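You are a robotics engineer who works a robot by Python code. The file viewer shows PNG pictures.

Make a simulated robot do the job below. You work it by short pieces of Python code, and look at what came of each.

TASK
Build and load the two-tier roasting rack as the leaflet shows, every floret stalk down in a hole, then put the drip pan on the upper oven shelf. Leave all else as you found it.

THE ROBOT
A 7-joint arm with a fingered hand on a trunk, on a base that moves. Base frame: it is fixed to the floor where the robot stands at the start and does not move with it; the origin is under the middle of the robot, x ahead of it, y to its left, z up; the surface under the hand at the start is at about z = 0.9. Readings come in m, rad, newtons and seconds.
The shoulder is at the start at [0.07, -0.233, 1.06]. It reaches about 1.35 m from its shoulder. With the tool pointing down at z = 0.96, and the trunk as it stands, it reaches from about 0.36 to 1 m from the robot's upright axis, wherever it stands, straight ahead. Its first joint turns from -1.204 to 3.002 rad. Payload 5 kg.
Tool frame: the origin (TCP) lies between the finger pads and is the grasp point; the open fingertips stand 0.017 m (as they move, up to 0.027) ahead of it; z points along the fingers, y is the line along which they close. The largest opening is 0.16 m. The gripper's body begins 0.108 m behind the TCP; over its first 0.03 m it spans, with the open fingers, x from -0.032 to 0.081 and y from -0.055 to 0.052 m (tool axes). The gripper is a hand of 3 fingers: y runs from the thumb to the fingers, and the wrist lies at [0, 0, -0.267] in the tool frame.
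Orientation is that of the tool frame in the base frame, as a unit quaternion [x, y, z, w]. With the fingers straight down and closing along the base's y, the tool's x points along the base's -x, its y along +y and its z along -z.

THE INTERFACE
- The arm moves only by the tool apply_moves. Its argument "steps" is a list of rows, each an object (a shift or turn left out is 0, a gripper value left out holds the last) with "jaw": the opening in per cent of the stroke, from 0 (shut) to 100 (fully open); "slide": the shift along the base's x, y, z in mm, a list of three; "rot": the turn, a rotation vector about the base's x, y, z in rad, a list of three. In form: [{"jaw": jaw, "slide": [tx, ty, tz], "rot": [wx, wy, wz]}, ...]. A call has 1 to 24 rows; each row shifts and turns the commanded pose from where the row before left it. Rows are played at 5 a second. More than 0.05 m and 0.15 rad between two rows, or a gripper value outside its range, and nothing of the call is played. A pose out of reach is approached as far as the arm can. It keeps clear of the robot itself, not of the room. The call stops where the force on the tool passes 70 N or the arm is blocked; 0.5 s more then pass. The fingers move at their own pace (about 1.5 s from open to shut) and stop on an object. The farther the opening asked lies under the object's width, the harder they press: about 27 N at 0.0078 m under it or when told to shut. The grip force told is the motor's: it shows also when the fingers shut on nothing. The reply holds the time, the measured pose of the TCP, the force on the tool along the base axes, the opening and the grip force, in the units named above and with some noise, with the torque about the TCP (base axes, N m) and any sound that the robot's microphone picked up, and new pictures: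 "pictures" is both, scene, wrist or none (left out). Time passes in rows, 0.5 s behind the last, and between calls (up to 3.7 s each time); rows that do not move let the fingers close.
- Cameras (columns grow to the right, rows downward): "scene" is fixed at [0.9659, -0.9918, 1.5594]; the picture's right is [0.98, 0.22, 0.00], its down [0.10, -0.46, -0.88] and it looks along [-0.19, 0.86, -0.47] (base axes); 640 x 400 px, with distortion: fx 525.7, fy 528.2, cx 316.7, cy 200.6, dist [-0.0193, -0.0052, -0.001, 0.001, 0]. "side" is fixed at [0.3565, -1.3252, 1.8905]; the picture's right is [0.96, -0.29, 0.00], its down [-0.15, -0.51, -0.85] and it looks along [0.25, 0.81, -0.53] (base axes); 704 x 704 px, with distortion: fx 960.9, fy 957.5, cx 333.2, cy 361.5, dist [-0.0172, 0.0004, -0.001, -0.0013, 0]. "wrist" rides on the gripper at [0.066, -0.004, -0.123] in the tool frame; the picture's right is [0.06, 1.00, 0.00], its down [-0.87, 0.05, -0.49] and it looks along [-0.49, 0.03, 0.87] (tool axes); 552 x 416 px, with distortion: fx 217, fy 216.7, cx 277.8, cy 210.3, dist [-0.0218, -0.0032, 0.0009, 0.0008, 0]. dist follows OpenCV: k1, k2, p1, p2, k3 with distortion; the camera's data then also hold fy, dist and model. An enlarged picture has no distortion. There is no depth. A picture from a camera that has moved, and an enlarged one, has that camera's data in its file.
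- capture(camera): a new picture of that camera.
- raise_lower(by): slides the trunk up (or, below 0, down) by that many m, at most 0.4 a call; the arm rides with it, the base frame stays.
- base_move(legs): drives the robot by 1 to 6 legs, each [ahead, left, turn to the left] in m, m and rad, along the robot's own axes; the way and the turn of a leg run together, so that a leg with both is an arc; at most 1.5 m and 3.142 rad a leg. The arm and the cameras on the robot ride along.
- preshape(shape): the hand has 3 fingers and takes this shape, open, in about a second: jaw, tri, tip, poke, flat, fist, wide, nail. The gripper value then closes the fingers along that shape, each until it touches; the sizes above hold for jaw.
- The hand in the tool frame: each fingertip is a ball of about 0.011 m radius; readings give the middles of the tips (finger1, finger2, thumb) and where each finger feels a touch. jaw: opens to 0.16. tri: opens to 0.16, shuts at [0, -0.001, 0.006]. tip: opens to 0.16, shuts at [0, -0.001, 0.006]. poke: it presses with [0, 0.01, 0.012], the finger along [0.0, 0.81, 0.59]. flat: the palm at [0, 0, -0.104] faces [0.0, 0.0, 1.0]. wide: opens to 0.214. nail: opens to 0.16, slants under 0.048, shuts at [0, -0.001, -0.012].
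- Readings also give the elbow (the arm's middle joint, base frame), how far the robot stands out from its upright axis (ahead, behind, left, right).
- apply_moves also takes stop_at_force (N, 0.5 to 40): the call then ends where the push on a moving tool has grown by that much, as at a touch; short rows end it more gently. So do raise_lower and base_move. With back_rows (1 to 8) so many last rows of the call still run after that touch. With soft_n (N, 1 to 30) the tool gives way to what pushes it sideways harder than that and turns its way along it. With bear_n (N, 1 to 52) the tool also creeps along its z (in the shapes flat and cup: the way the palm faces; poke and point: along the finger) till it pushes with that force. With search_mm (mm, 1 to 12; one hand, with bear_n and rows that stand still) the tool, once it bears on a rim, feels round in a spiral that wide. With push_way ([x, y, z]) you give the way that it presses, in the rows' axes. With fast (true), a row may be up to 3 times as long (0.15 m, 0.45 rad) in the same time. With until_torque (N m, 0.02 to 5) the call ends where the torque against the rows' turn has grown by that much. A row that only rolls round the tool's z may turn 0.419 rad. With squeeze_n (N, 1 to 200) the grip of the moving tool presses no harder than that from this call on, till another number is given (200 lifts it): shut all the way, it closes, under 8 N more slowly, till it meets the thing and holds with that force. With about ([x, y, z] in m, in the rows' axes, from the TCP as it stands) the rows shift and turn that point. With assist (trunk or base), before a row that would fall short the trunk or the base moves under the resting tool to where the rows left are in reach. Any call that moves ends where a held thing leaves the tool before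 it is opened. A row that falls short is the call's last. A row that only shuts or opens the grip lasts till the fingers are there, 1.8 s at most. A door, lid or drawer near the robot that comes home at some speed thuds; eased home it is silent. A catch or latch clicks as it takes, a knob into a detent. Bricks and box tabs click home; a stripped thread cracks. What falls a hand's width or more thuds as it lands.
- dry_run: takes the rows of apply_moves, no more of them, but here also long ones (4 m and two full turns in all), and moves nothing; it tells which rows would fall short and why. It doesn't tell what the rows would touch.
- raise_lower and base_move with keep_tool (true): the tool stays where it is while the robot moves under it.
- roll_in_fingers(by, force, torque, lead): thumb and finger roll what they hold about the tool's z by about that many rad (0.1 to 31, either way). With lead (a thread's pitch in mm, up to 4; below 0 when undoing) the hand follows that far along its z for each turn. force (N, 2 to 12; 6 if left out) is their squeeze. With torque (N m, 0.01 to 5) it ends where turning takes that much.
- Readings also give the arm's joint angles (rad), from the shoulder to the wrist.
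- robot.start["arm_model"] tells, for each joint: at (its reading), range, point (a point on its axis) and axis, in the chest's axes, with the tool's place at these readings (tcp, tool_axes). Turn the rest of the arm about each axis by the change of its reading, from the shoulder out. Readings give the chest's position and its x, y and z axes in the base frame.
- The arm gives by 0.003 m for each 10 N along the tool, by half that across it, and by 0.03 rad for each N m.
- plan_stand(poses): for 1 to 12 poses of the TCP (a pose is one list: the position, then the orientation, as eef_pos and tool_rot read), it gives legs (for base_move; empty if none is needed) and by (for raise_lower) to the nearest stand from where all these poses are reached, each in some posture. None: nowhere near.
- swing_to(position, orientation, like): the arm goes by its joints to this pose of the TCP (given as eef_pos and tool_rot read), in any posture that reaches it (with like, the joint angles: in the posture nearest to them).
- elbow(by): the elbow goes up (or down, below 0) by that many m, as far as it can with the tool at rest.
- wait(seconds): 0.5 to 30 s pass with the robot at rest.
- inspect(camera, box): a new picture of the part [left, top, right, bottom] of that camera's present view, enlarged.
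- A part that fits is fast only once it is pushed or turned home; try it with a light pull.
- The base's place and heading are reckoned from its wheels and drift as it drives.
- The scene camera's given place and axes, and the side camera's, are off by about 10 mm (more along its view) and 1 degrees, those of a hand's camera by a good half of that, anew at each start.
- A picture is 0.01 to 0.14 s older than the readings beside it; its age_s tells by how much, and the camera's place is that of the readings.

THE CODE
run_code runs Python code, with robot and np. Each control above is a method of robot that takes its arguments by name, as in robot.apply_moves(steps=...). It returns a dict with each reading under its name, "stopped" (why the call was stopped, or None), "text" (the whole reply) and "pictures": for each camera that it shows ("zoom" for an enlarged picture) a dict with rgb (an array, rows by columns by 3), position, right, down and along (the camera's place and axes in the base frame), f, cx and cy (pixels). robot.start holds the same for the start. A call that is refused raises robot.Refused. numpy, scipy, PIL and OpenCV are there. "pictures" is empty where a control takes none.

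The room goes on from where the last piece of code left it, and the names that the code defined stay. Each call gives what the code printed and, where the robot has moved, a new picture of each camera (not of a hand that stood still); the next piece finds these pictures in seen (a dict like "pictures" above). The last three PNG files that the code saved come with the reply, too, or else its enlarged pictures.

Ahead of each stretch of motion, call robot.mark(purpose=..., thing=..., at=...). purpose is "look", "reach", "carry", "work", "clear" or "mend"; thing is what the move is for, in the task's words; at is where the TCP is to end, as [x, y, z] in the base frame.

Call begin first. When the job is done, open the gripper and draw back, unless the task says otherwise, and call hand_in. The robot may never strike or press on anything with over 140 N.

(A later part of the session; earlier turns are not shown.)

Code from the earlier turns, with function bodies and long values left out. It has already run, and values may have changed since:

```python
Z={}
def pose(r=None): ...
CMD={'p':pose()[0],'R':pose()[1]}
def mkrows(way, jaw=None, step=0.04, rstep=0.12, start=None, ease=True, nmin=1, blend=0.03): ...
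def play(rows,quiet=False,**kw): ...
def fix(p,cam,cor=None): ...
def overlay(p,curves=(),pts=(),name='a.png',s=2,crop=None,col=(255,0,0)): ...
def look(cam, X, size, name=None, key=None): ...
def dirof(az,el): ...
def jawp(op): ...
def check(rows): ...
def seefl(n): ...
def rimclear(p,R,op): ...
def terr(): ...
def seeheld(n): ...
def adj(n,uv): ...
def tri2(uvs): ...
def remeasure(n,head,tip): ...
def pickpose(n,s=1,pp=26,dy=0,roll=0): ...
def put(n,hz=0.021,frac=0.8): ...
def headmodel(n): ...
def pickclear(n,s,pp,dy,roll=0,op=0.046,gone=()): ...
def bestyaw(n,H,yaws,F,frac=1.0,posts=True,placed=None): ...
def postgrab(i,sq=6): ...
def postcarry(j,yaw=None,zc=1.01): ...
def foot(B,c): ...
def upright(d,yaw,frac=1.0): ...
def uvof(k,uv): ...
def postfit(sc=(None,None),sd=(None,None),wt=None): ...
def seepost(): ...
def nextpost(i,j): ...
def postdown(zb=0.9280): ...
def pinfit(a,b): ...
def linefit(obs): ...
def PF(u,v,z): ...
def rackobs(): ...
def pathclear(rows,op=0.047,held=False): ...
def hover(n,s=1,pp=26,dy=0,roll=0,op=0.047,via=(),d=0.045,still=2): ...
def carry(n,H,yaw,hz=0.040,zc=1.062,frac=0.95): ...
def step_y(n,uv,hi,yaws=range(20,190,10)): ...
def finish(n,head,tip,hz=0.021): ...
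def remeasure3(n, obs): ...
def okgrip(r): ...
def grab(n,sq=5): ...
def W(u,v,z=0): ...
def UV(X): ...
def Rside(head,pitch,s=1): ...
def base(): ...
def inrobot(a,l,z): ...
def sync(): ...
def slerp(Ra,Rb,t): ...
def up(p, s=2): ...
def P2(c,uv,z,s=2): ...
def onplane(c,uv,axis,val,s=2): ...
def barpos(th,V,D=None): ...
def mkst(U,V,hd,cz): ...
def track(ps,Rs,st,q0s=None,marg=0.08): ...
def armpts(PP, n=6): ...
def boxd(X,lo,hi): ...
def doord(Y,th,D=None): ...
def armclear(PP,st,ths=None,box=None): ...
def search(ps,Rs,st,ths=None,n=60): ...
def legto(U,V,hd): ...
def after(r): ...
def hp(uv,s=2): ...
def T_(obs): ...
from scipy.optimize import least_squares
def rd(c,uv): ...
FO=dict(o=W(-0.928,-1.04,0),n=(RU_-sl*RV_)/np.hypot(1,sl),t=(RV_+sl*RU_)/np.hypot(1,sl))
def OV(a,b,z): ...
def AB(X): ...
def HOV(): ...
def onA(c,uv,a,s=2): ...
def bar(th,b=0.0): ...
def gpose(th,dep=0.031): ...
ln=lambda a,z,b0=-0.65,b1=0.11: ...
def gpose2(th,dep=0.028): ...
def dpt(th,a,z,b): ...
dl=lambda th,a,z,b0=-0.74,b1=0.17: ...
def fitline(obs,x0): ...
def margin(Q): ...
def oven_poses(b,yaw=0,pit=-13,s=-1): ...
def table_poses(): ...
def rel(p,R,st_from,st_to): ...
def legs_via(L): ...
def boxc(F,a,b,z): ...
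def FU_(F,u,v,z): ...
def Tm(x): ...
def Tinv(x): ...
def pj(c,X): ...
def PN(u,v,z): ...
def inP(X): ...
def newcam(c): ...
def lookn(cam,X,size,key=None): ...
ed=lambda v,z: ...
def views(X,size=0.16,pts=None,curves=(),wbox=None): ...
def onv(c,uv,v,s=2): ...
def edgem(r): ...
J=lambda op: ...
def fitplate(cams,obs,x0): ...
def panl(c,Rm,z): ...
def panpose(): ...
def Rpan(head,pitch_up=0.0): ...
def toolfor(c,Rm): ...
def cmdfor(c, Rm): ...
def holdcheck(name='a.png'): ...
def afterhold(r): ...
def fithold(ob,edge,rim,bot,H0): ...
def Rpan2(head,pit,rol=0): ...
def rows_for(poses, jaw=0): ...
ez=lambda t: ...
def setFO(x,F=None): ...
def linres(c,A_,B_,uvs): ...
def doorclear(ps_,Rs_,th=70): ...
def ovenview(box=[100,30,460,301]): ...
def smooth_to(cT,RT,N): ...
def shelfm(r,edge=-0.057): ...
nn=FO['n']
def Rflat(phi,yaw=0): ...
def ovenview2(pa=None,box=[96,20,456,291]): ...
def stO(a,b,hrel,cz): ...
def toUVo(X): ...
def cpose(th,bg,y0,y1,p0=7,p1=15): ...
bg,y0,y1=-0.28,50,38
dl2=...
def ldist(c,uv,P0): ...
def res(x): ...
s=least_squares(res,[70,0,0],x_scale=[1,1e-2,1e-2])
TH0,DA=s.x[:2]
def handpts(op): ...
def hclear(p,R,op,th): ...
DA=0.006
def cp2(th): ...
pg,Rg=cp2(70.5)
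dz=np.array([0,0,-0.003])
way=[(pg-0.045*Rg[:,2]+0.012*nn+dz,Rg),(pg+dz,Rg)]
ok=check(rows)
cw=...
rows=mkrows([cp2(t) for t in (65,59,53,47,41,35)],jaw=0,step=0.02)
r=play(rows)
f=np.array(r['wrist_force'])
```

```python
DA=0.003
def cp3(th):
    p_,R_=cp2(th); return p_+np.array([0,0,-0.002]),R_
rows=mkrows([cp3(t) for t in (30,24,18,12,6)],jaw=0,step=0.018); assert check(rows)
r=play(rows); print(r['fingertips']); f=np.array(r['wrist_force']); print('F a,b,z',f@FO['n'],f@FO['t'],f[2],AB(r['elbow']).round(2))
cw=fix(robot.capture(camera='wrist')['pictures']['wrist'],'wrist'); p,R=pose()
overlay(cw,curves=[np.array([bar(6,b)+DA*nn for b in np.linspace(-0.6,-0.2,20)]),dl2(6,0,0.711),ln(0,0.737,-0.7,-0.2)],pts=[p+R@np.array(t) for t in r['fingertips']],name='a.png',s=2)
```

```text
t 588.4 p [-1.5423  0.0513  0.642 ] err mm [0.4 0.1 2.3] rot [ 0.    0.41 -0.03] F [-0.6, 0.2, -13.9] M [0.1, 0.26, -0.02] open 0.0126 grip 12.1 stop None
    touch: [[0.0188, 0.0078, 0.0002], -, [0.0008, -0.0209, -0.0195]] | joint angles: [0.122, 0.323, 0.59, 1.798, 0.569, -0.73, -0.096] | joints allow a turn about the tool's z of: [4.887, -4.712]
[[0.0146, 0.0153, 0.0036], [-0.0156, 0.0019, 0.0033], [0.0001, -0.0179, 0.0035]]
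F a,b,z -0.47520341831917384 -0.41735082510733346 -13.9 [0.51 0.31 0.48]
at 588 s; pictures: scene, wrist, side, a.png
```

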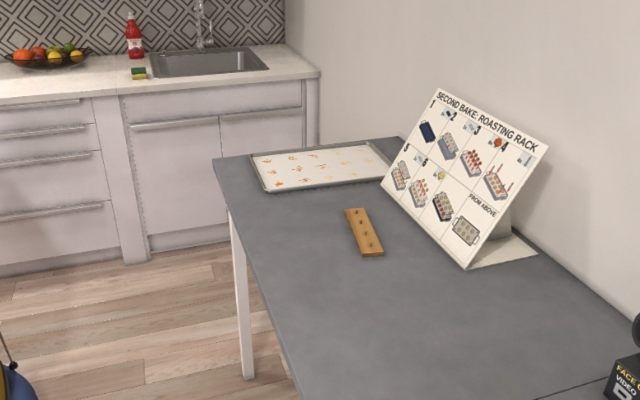

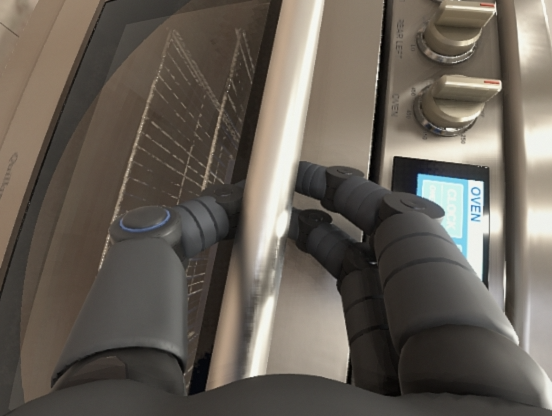

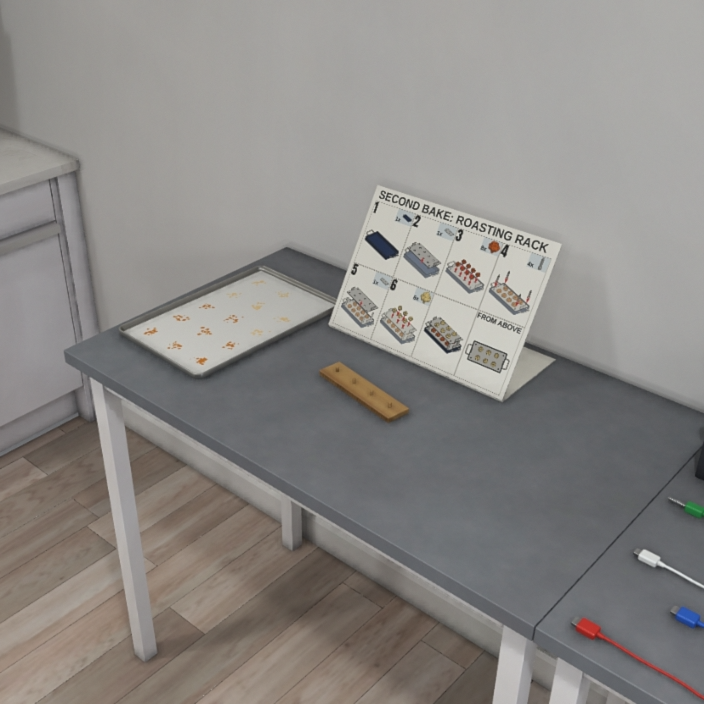

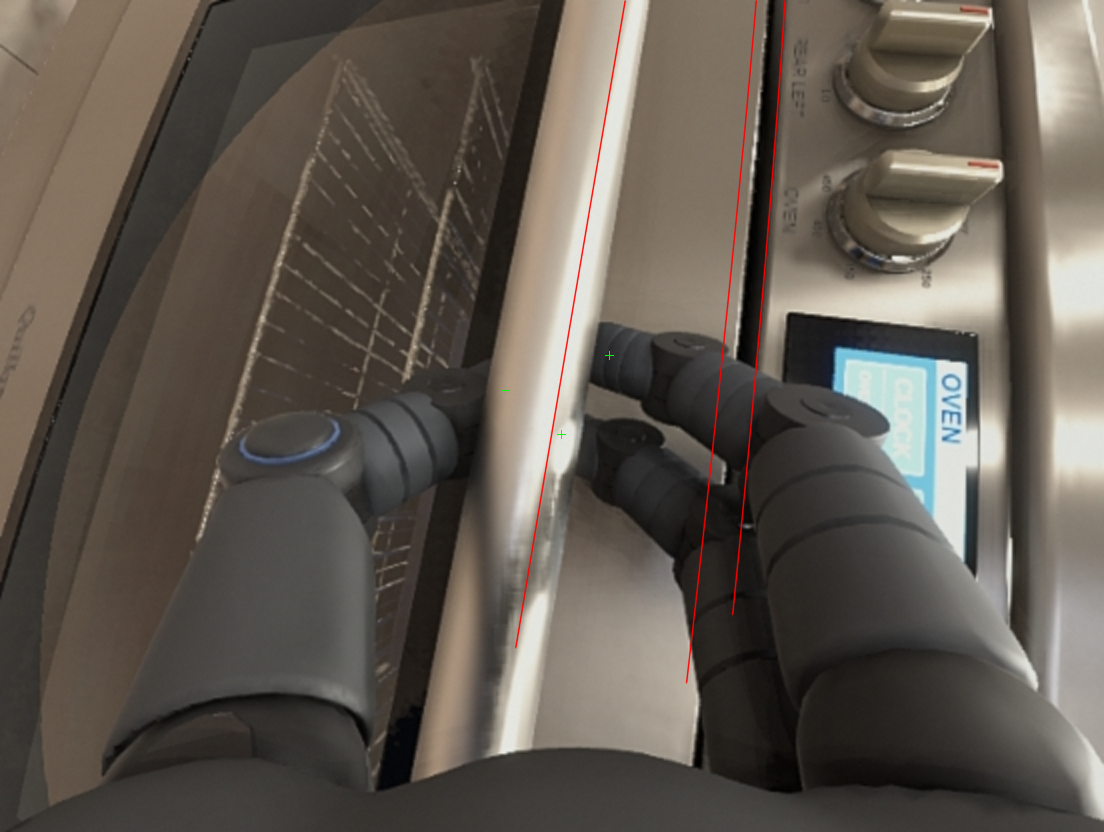

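```python
r=play([{'jaw':0,'slide':[0,0,-2.0]}]*2+[{'jaw':0}])
d4=np.array([0,0,-0.004]); pA,RA=cp3(3); pB_,RB_=cp3(0)
rows=mkrows([(pA+d4,RA),(pB_+d4,RB_),(pB_+d4-0.035*nn,RB_)],jaw=0,step=0.004,ease=False); print(len(rows),check(rows))
r=play(rows[:24],stop_at_force=9); print(r['text']); f=np.array(r['wrist_force']); print('F a,b,z',f@FO['n'],f@FO['t'],f[2],AB(r['eef_pos']).round(4))
cw=fix(robot.capture(camera='wrist')['pictures']['wrist'],'wrist'); p,R=pose()
overlay(cw,curves=[np.array([bar(0,b)+DA*nn for b in np.linspace(-0.6,-0.2,20)]),dl2(0,0,0.711),ln(0,0.737,-0.7,-0.2)],pts=[p+R@np.array(t) for t in r['fingertips']],name='a.png',s=2)
```

```text
t 589.2 p [-1.543   0.0516  0.6395] err mm [-0.3  0.4  3.8] rot [0.08 0.57 0.04] F [0.4, 3.5, -6.6] M [0.04, 0.18, -0.05] open 0.0117 grip 12.2 stop None
    touch: [[0.0191, 0.0096, 0.0011], -, [0.0012, -0.0186, -0.0215]] | joint angles: [0.122, 0.321, 0.592, 1.794, 0.565, -0.724, -0.091] | joints allow a turn about the tool's z of: [4.887, -4.712]
21 True
t 590.5 p [-1.5485  0.062   0.6407] err mm [ 35.5 -59.9  -6.7] rot [0.43 1.49 1.1 ] F [-1.6, 3.2, -5.4] M [0.12, 0.12, 0.05] open 0.005 grip 12.0 stop stopped in row 5: the held thing left the tool; the commanded pose is now the measured one
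    touch: [-, -, [0.0046, -0.0179, -0.0251]] | joint angles: [0.122, 0.332, 0.609, 1.782, 0.538, -0.728, -0.075] | joints allow a turn about the tool's z of: [4.887, -6.283] | stopped in row 5: the held thing left the tool; the commanded pose is now the measured one
time_s: 590.5
eef_pos: [-1.5485, 0.062, 0.6407]
tool_rot: [-0.44, 0.637, 0.52, -0.361]
wrist_force: [-1.6, 3.2, -5.4]
moment: [0.12, 0.12, 0.05]
opening: 0.005
grip_force: 12.0
shape: jaw
fingertips: [[0.0146, 0.0107, 0.0028], [-0.0152, 0.001, 0.0037], [0.0, -0.0121, 0.003]]
touch: [-, -, [0.0046, -0.0179, -0.0251]]
joint angles: [0.122, 0.332, 0.609, 1.782, 0.538, -0.728, -0.075]
elbow: [-0.8389, 0.0077, 0.481]
joints allow a turn about the tool's z of: [4.887, -6.283]
trunk travel left (down, up): [-0.389, 0.551]
robot x, y, heading: [-0.424, -0.2014, -2.395]
stands out: [0.675, 0.28, 0.28, 0.988]
chest position: [-0.4282, -0.2, 0.998]
chest axes: [[-0.7311, -0.6822, -0.0027], [0.6822, -0.7311, 0.0057], [-0.0059, 0.0023, 1.0]]
stopped in row 5: the held thing left the tool; the commanded pose is now the measured one
F a,b,z -3.57021697370603 0.23141037284736118 -5.4 [ 0.1022 -0.2783  0.6407]
at 591 s; pictures: scene, wrist, side, a.png
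```

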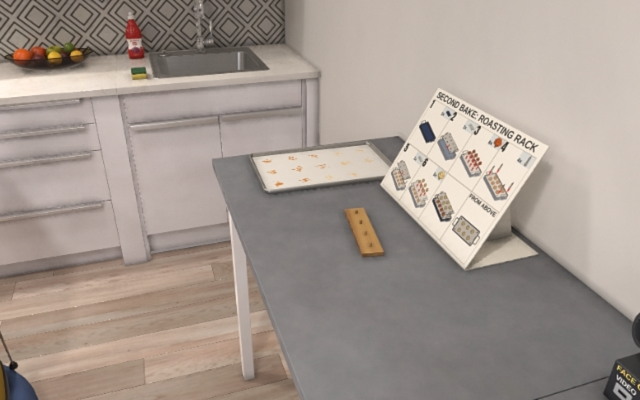

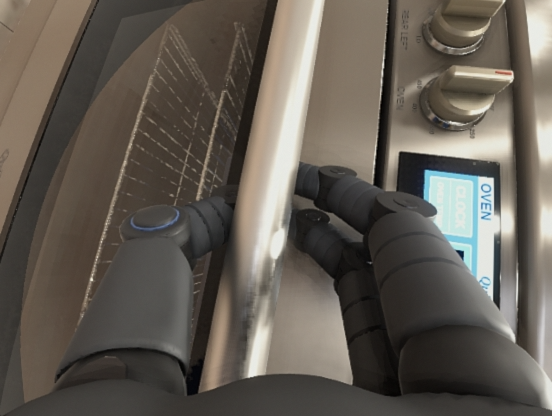

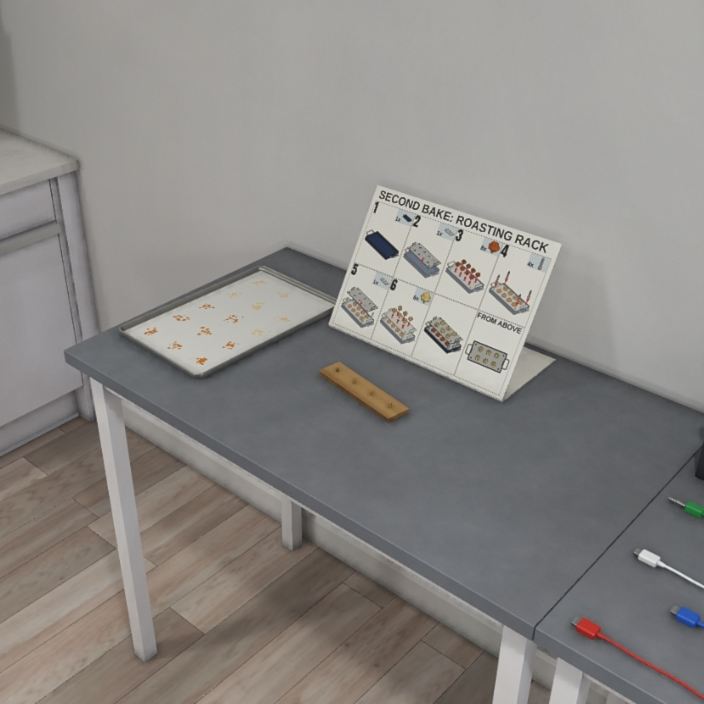

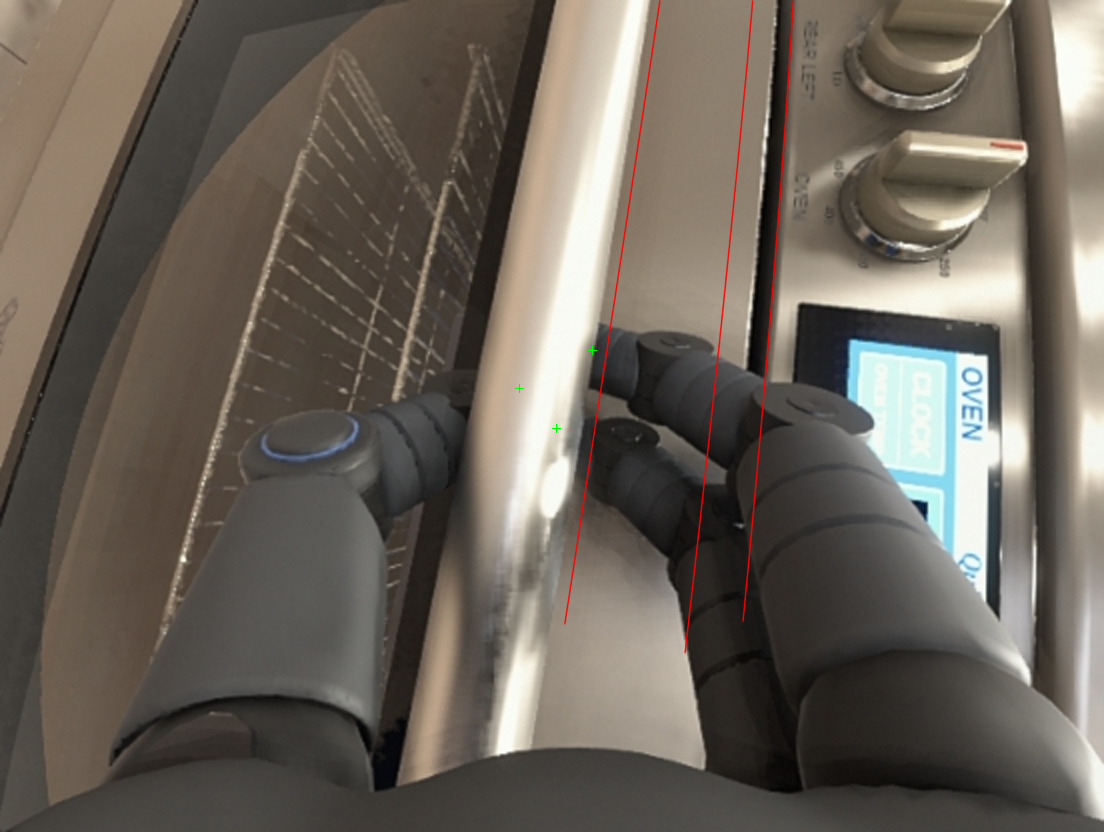

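```python
CMD['p'],CMD['R']=pose(r); Rn=CMD['R'].copy(); A_=AB(CMD['p'])
rows=mkrows([(OV(0.07,A_[1],0.644),Rn),(OV(0.04,A_[1],0.649),Rn),(OV(0.012,A_[1],0.651),Rn)],jaw=0,step=0.004,ease=False); print(len(rows),check(rows))
r=play(rows[:24],stop_at_force=12); print(r['text']); f=np.array(r['wrist_force']); print('F a,b,z',f@FO['n'],f@FO['t'],f[2],AB(r['eef_pos']).round(4))
cw=fix(robot.capture(camera='wrist')['pictures']['wrist'],'wrist'); p,R=pose(); print([AB(p+R@np.array(t)).round(4) for t in r['fingertips']])
overlay(cw,curves=[np.array([bar(0,b)+DA*nn for b in np.linspace(-0.6,-0.2,20)]),dl2(0,0,0.711),ln(0,0.737,-0.7,-0.2)],pts=[p+R@np.array(t) for t in r['fingertips']],name='a.png',s=2)
```

```text
23 True
t 595.2 p [-1.5822  0.1185  0.6488] err mm [ 11.8 -21.4  -2.2] rot [-0.34 -0.23  0.02] F [2.2, -4.4, -0.2] M [0.03, -0.04, -0.02] open 0.0003 grip 11.7 stop stopped in row 21: the force on the tool changed by as much as was asked; the commanded pose now lies on the row's line, as far along as the tool got
    joint angles: [0.138, 0.391, 0.698, 1.702, 0.393, -0.731, 0.012] | joints allow a turn about the tool's z of: [5.236, -4.712] | heard: click | stopped in row 21: the force on the tool changed by as much as was asked; the commanded pose now lies on the row's line, as far along as the tool got
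time_s: 595.2
eef_pos: [-1.5822, 0.1185, 0.6488]
tool_rot: [-0.44, 0.639, 0.517, -0.361]
wrist_force: [2.2, -4.4, -0.2]
moment: [0.03, -0.04, -0.02]
opening: 0.0003
grip_force: 11.7
shape: jaw
fingertips: [[0.015, 0.0072, 0.0027], [-0.0152, 0.0019, 0.0043], [-0.0001, -0.0069, 0.0027]]
joint angles: [0.138, 0.391, 0.698, 1.702, 0.393, -0.731, 0.012]
elbow: [-0.8671, 0.027, 0.4986]
joints allow a turn about the tool's z of: [5.236, -4.712]
trunk travel left (down, up): [-0.389, 0.551]
robot x, y, heading: [-0.424, -0.2014, -2.395]
stands out: [0.661, 0.28, 0.28, 1.054]
chest position: [-0.4277, -0.2005, 0.998]
chest axes: [[-0.731, -0.6824, -0.0026], [0.6824, -0.731, 0.005], [-0.0053, 0.0018, 1.0]]
heard: click
stopped in row 21: the force on the tool changed by as much as was asked; the commanded pose now lies on the row's line, as far along as the tool got
F a,b,z 4.909048338845791 -0.31818926266512165 -0.2 [ 0.0364 -0.2789  0.6488]
[array([ 0.0426, -0.2931,  0.6554]), array([ 0.0232, -0.27  ,  0.6497]), array([ 0.0354, -0.2797,  0.6415])]
at 595 s; pictures: scene, wrist, side, a.png
```

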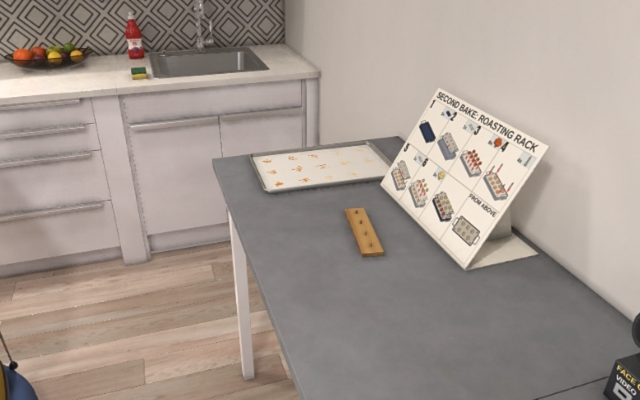

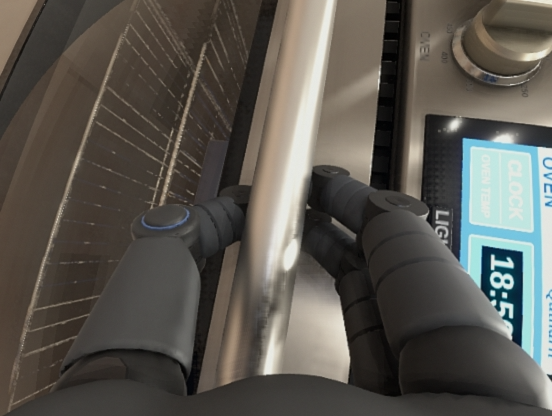

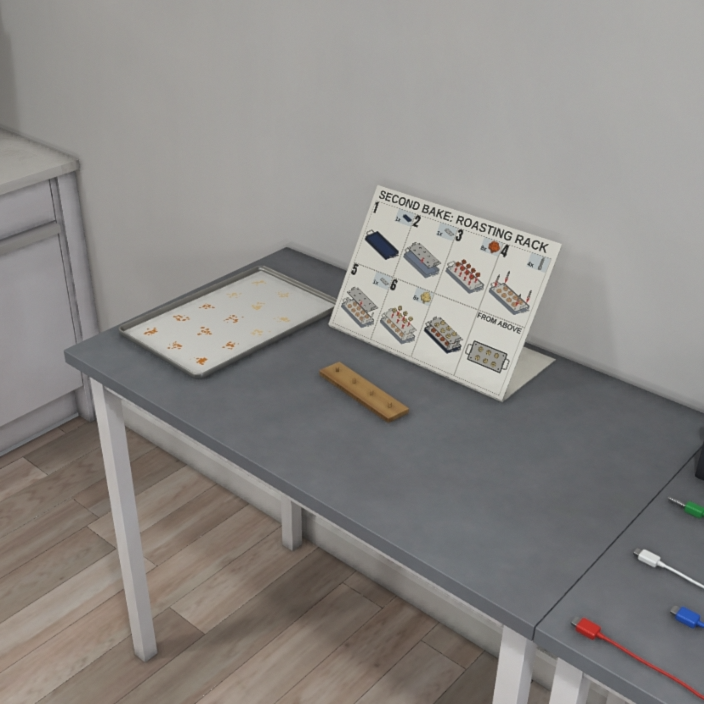

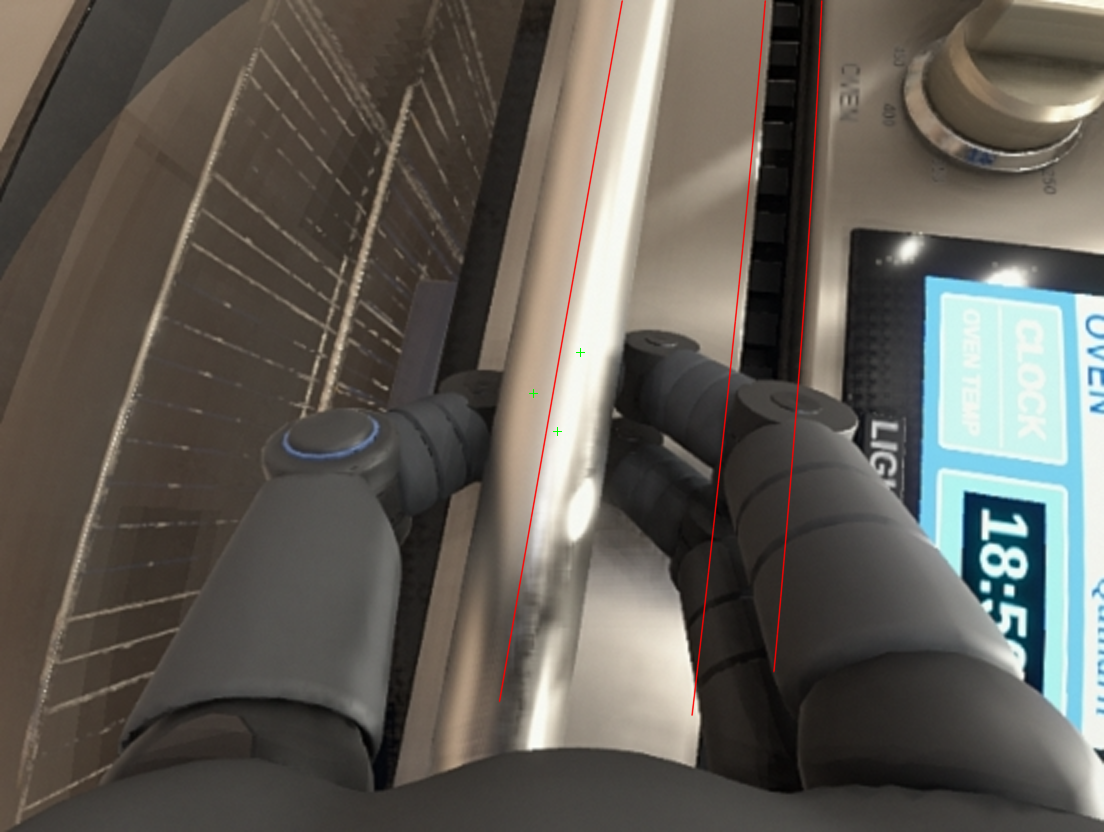

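```python
Z['e1']=cw
CMD['p'],CMD['R']=pose(r); Rn=CMD['R'].copy(); zt=Rn[:,2]
pF=OV(0.30,-0.20,0.71)
robot.mark(purpose='clear',thing='oven door handle',at=list(map(float,pF)))
r=play([{'jaw':J(0.012),'slide':list(5*nn)},{'jaw':J(0.035),'slide':list(4*nn)},{'jaw':J(0.052),'slide':list(2*nn)},{'jaw':J(0.052),'slide':list(2*nn)}],squeeze_n=200); print(r['fingertips'],r.get('touch'))
assert r['opening']>0.045
p0=CMD['p'].copy()
way=[(p0-0.07*zt+0.015*nn,Rn),(pF,Rside(HOV()+42,14,-1))]
rows=mkrows(way,jaw=J(0.052),step=0.022,rstep=0.08); pos=p0.copy(); k0=None
for i,row in enumerate(rows):
    pos=pos+np.array(row.get('slide',[0,0,0]))/1000
    if k0 is None and AB(pos)[0]>0.14: k0=i
    if k0 is not None: row['jaw']=min(100,J(0.052)+14*(i-k0+1))
rows+=[{'jaw':100}]; assert check(rows)
r=play(rows); print(r['text'])
Z['e2']=fix(robot.capture(camera='wrist')['pictures']['wrist'],'wrist')
Z['e2z']=fix(robot.inspect(camera='wrist',box=[130,20,430,246])['pictures']['zoom'],'wrist'); up(Z['e2z']).save('a.png')
```

```text
t 596.3 p [-1.5754  0.1104  0.6501] err mm [0.2 3.1 1.3] rot [0. 0. 0.] F [0.7, -0.5, -0.2] M [-0.01, -0.01, 0.02] open 0.0516 grip 0.1 stop None
    joint angles: [0.134, 0.38, 0.686, 1.719, 0.417, -0.735, -0.003] | joints allow a turn about the tool's z of: [5.061, -4.712]
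[[0.0154, 0.0359, 0.0054], [-0.0151, 0.0356, 0.0058], [0.0002, -0.038, 0.0053]] None
t 599.6 p [-1.3823 -0.0662  0.711 ] err mm [-1.2  3.2  1. ] rot [ 0.42 -0.01  0.16] F [0.2, -0.7, -0.2] M [0.03, 0.04, 0.02] open 0.1596 grip 0.0 stop None
    joint angles: [0.147, 0.134, 0.414, 2.196, 1.019, -0.857, -0.651] | joints allow a turn about the tool's z of: [2.618, -2.443]
time_s: 599.6
eef_pos: [-1.3823, -0.0662, 0.711]
tool_rot: [-0.467, 0.634, 0.499, -0.362]
wrist_force: [0.2, -0.7, -0.2]
moment: [0.03, 0.04, 0.02]
opening: 0.1596
grip_force: 0.0
shape: jaw
fingertips: [[0.0155, 0.0912, 0.0053], [-0.0148, 0.0912, 0.0058], [-0.0005, -0.0922, 0.0042]]
joint angles: [0.147, 0.134, 0.414, 2.196, 1.019, -0.857, -0.651]
elbow: [-0.7764, -0.0927, 0.4573]
joints allow a turn about the tool's z of: [2.618, -2.443]
trunk travel left (down, up): [-0.389, 0.551]
robot x, y, heading: [-0.424, -0.2015, -2.395]
stands out: [0.651, 0.28, 0.28, 0.8]
chest position: [-0.4265, -0.1992, 0.9995]
chest axes: [[-0.7309, -0.6825, -0.0025], [0.6825, -0.7309, 0.0038], [-0.0044, 0.0011, 1.0]]
at 600 s; pictures: scene, wrist, side, a.png
```

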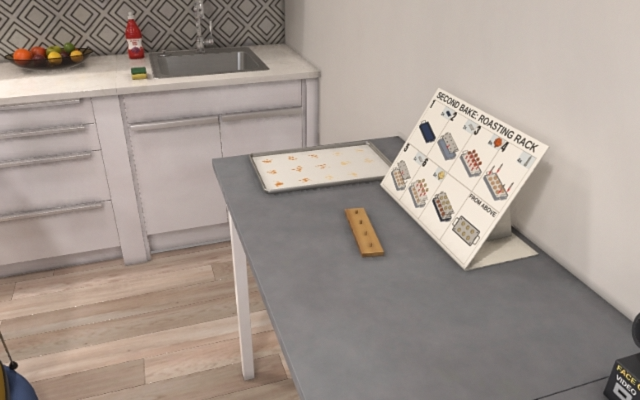

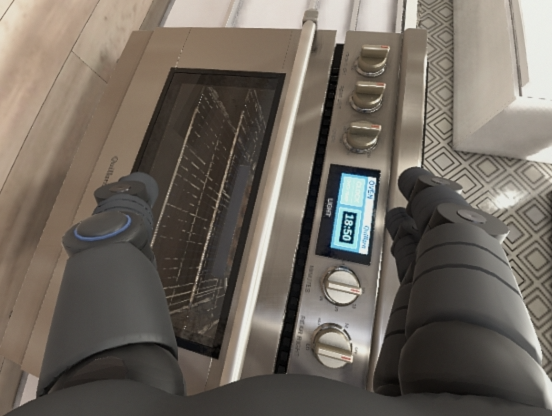

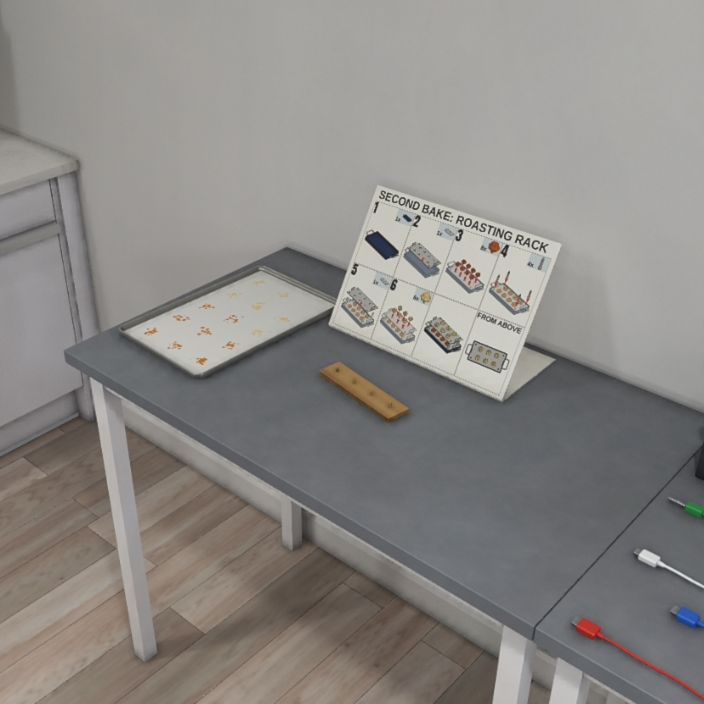

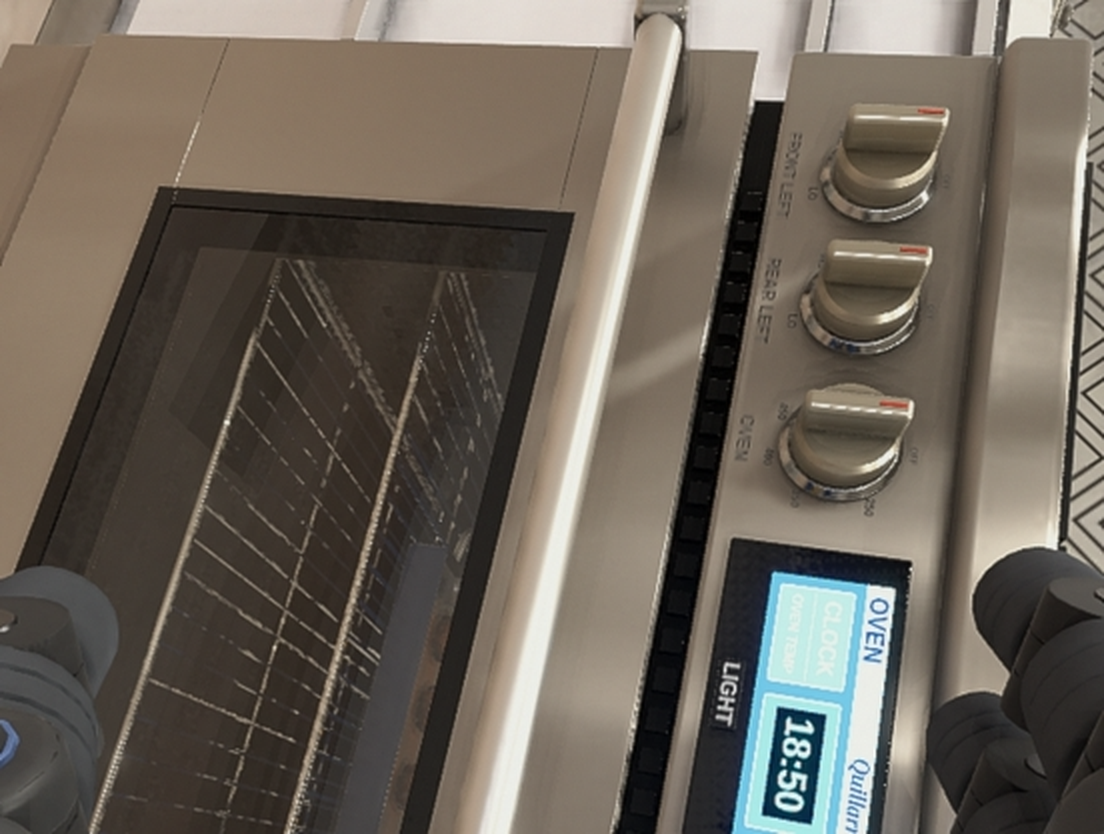

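Request:
hand_in()

```text
Handed in.
```

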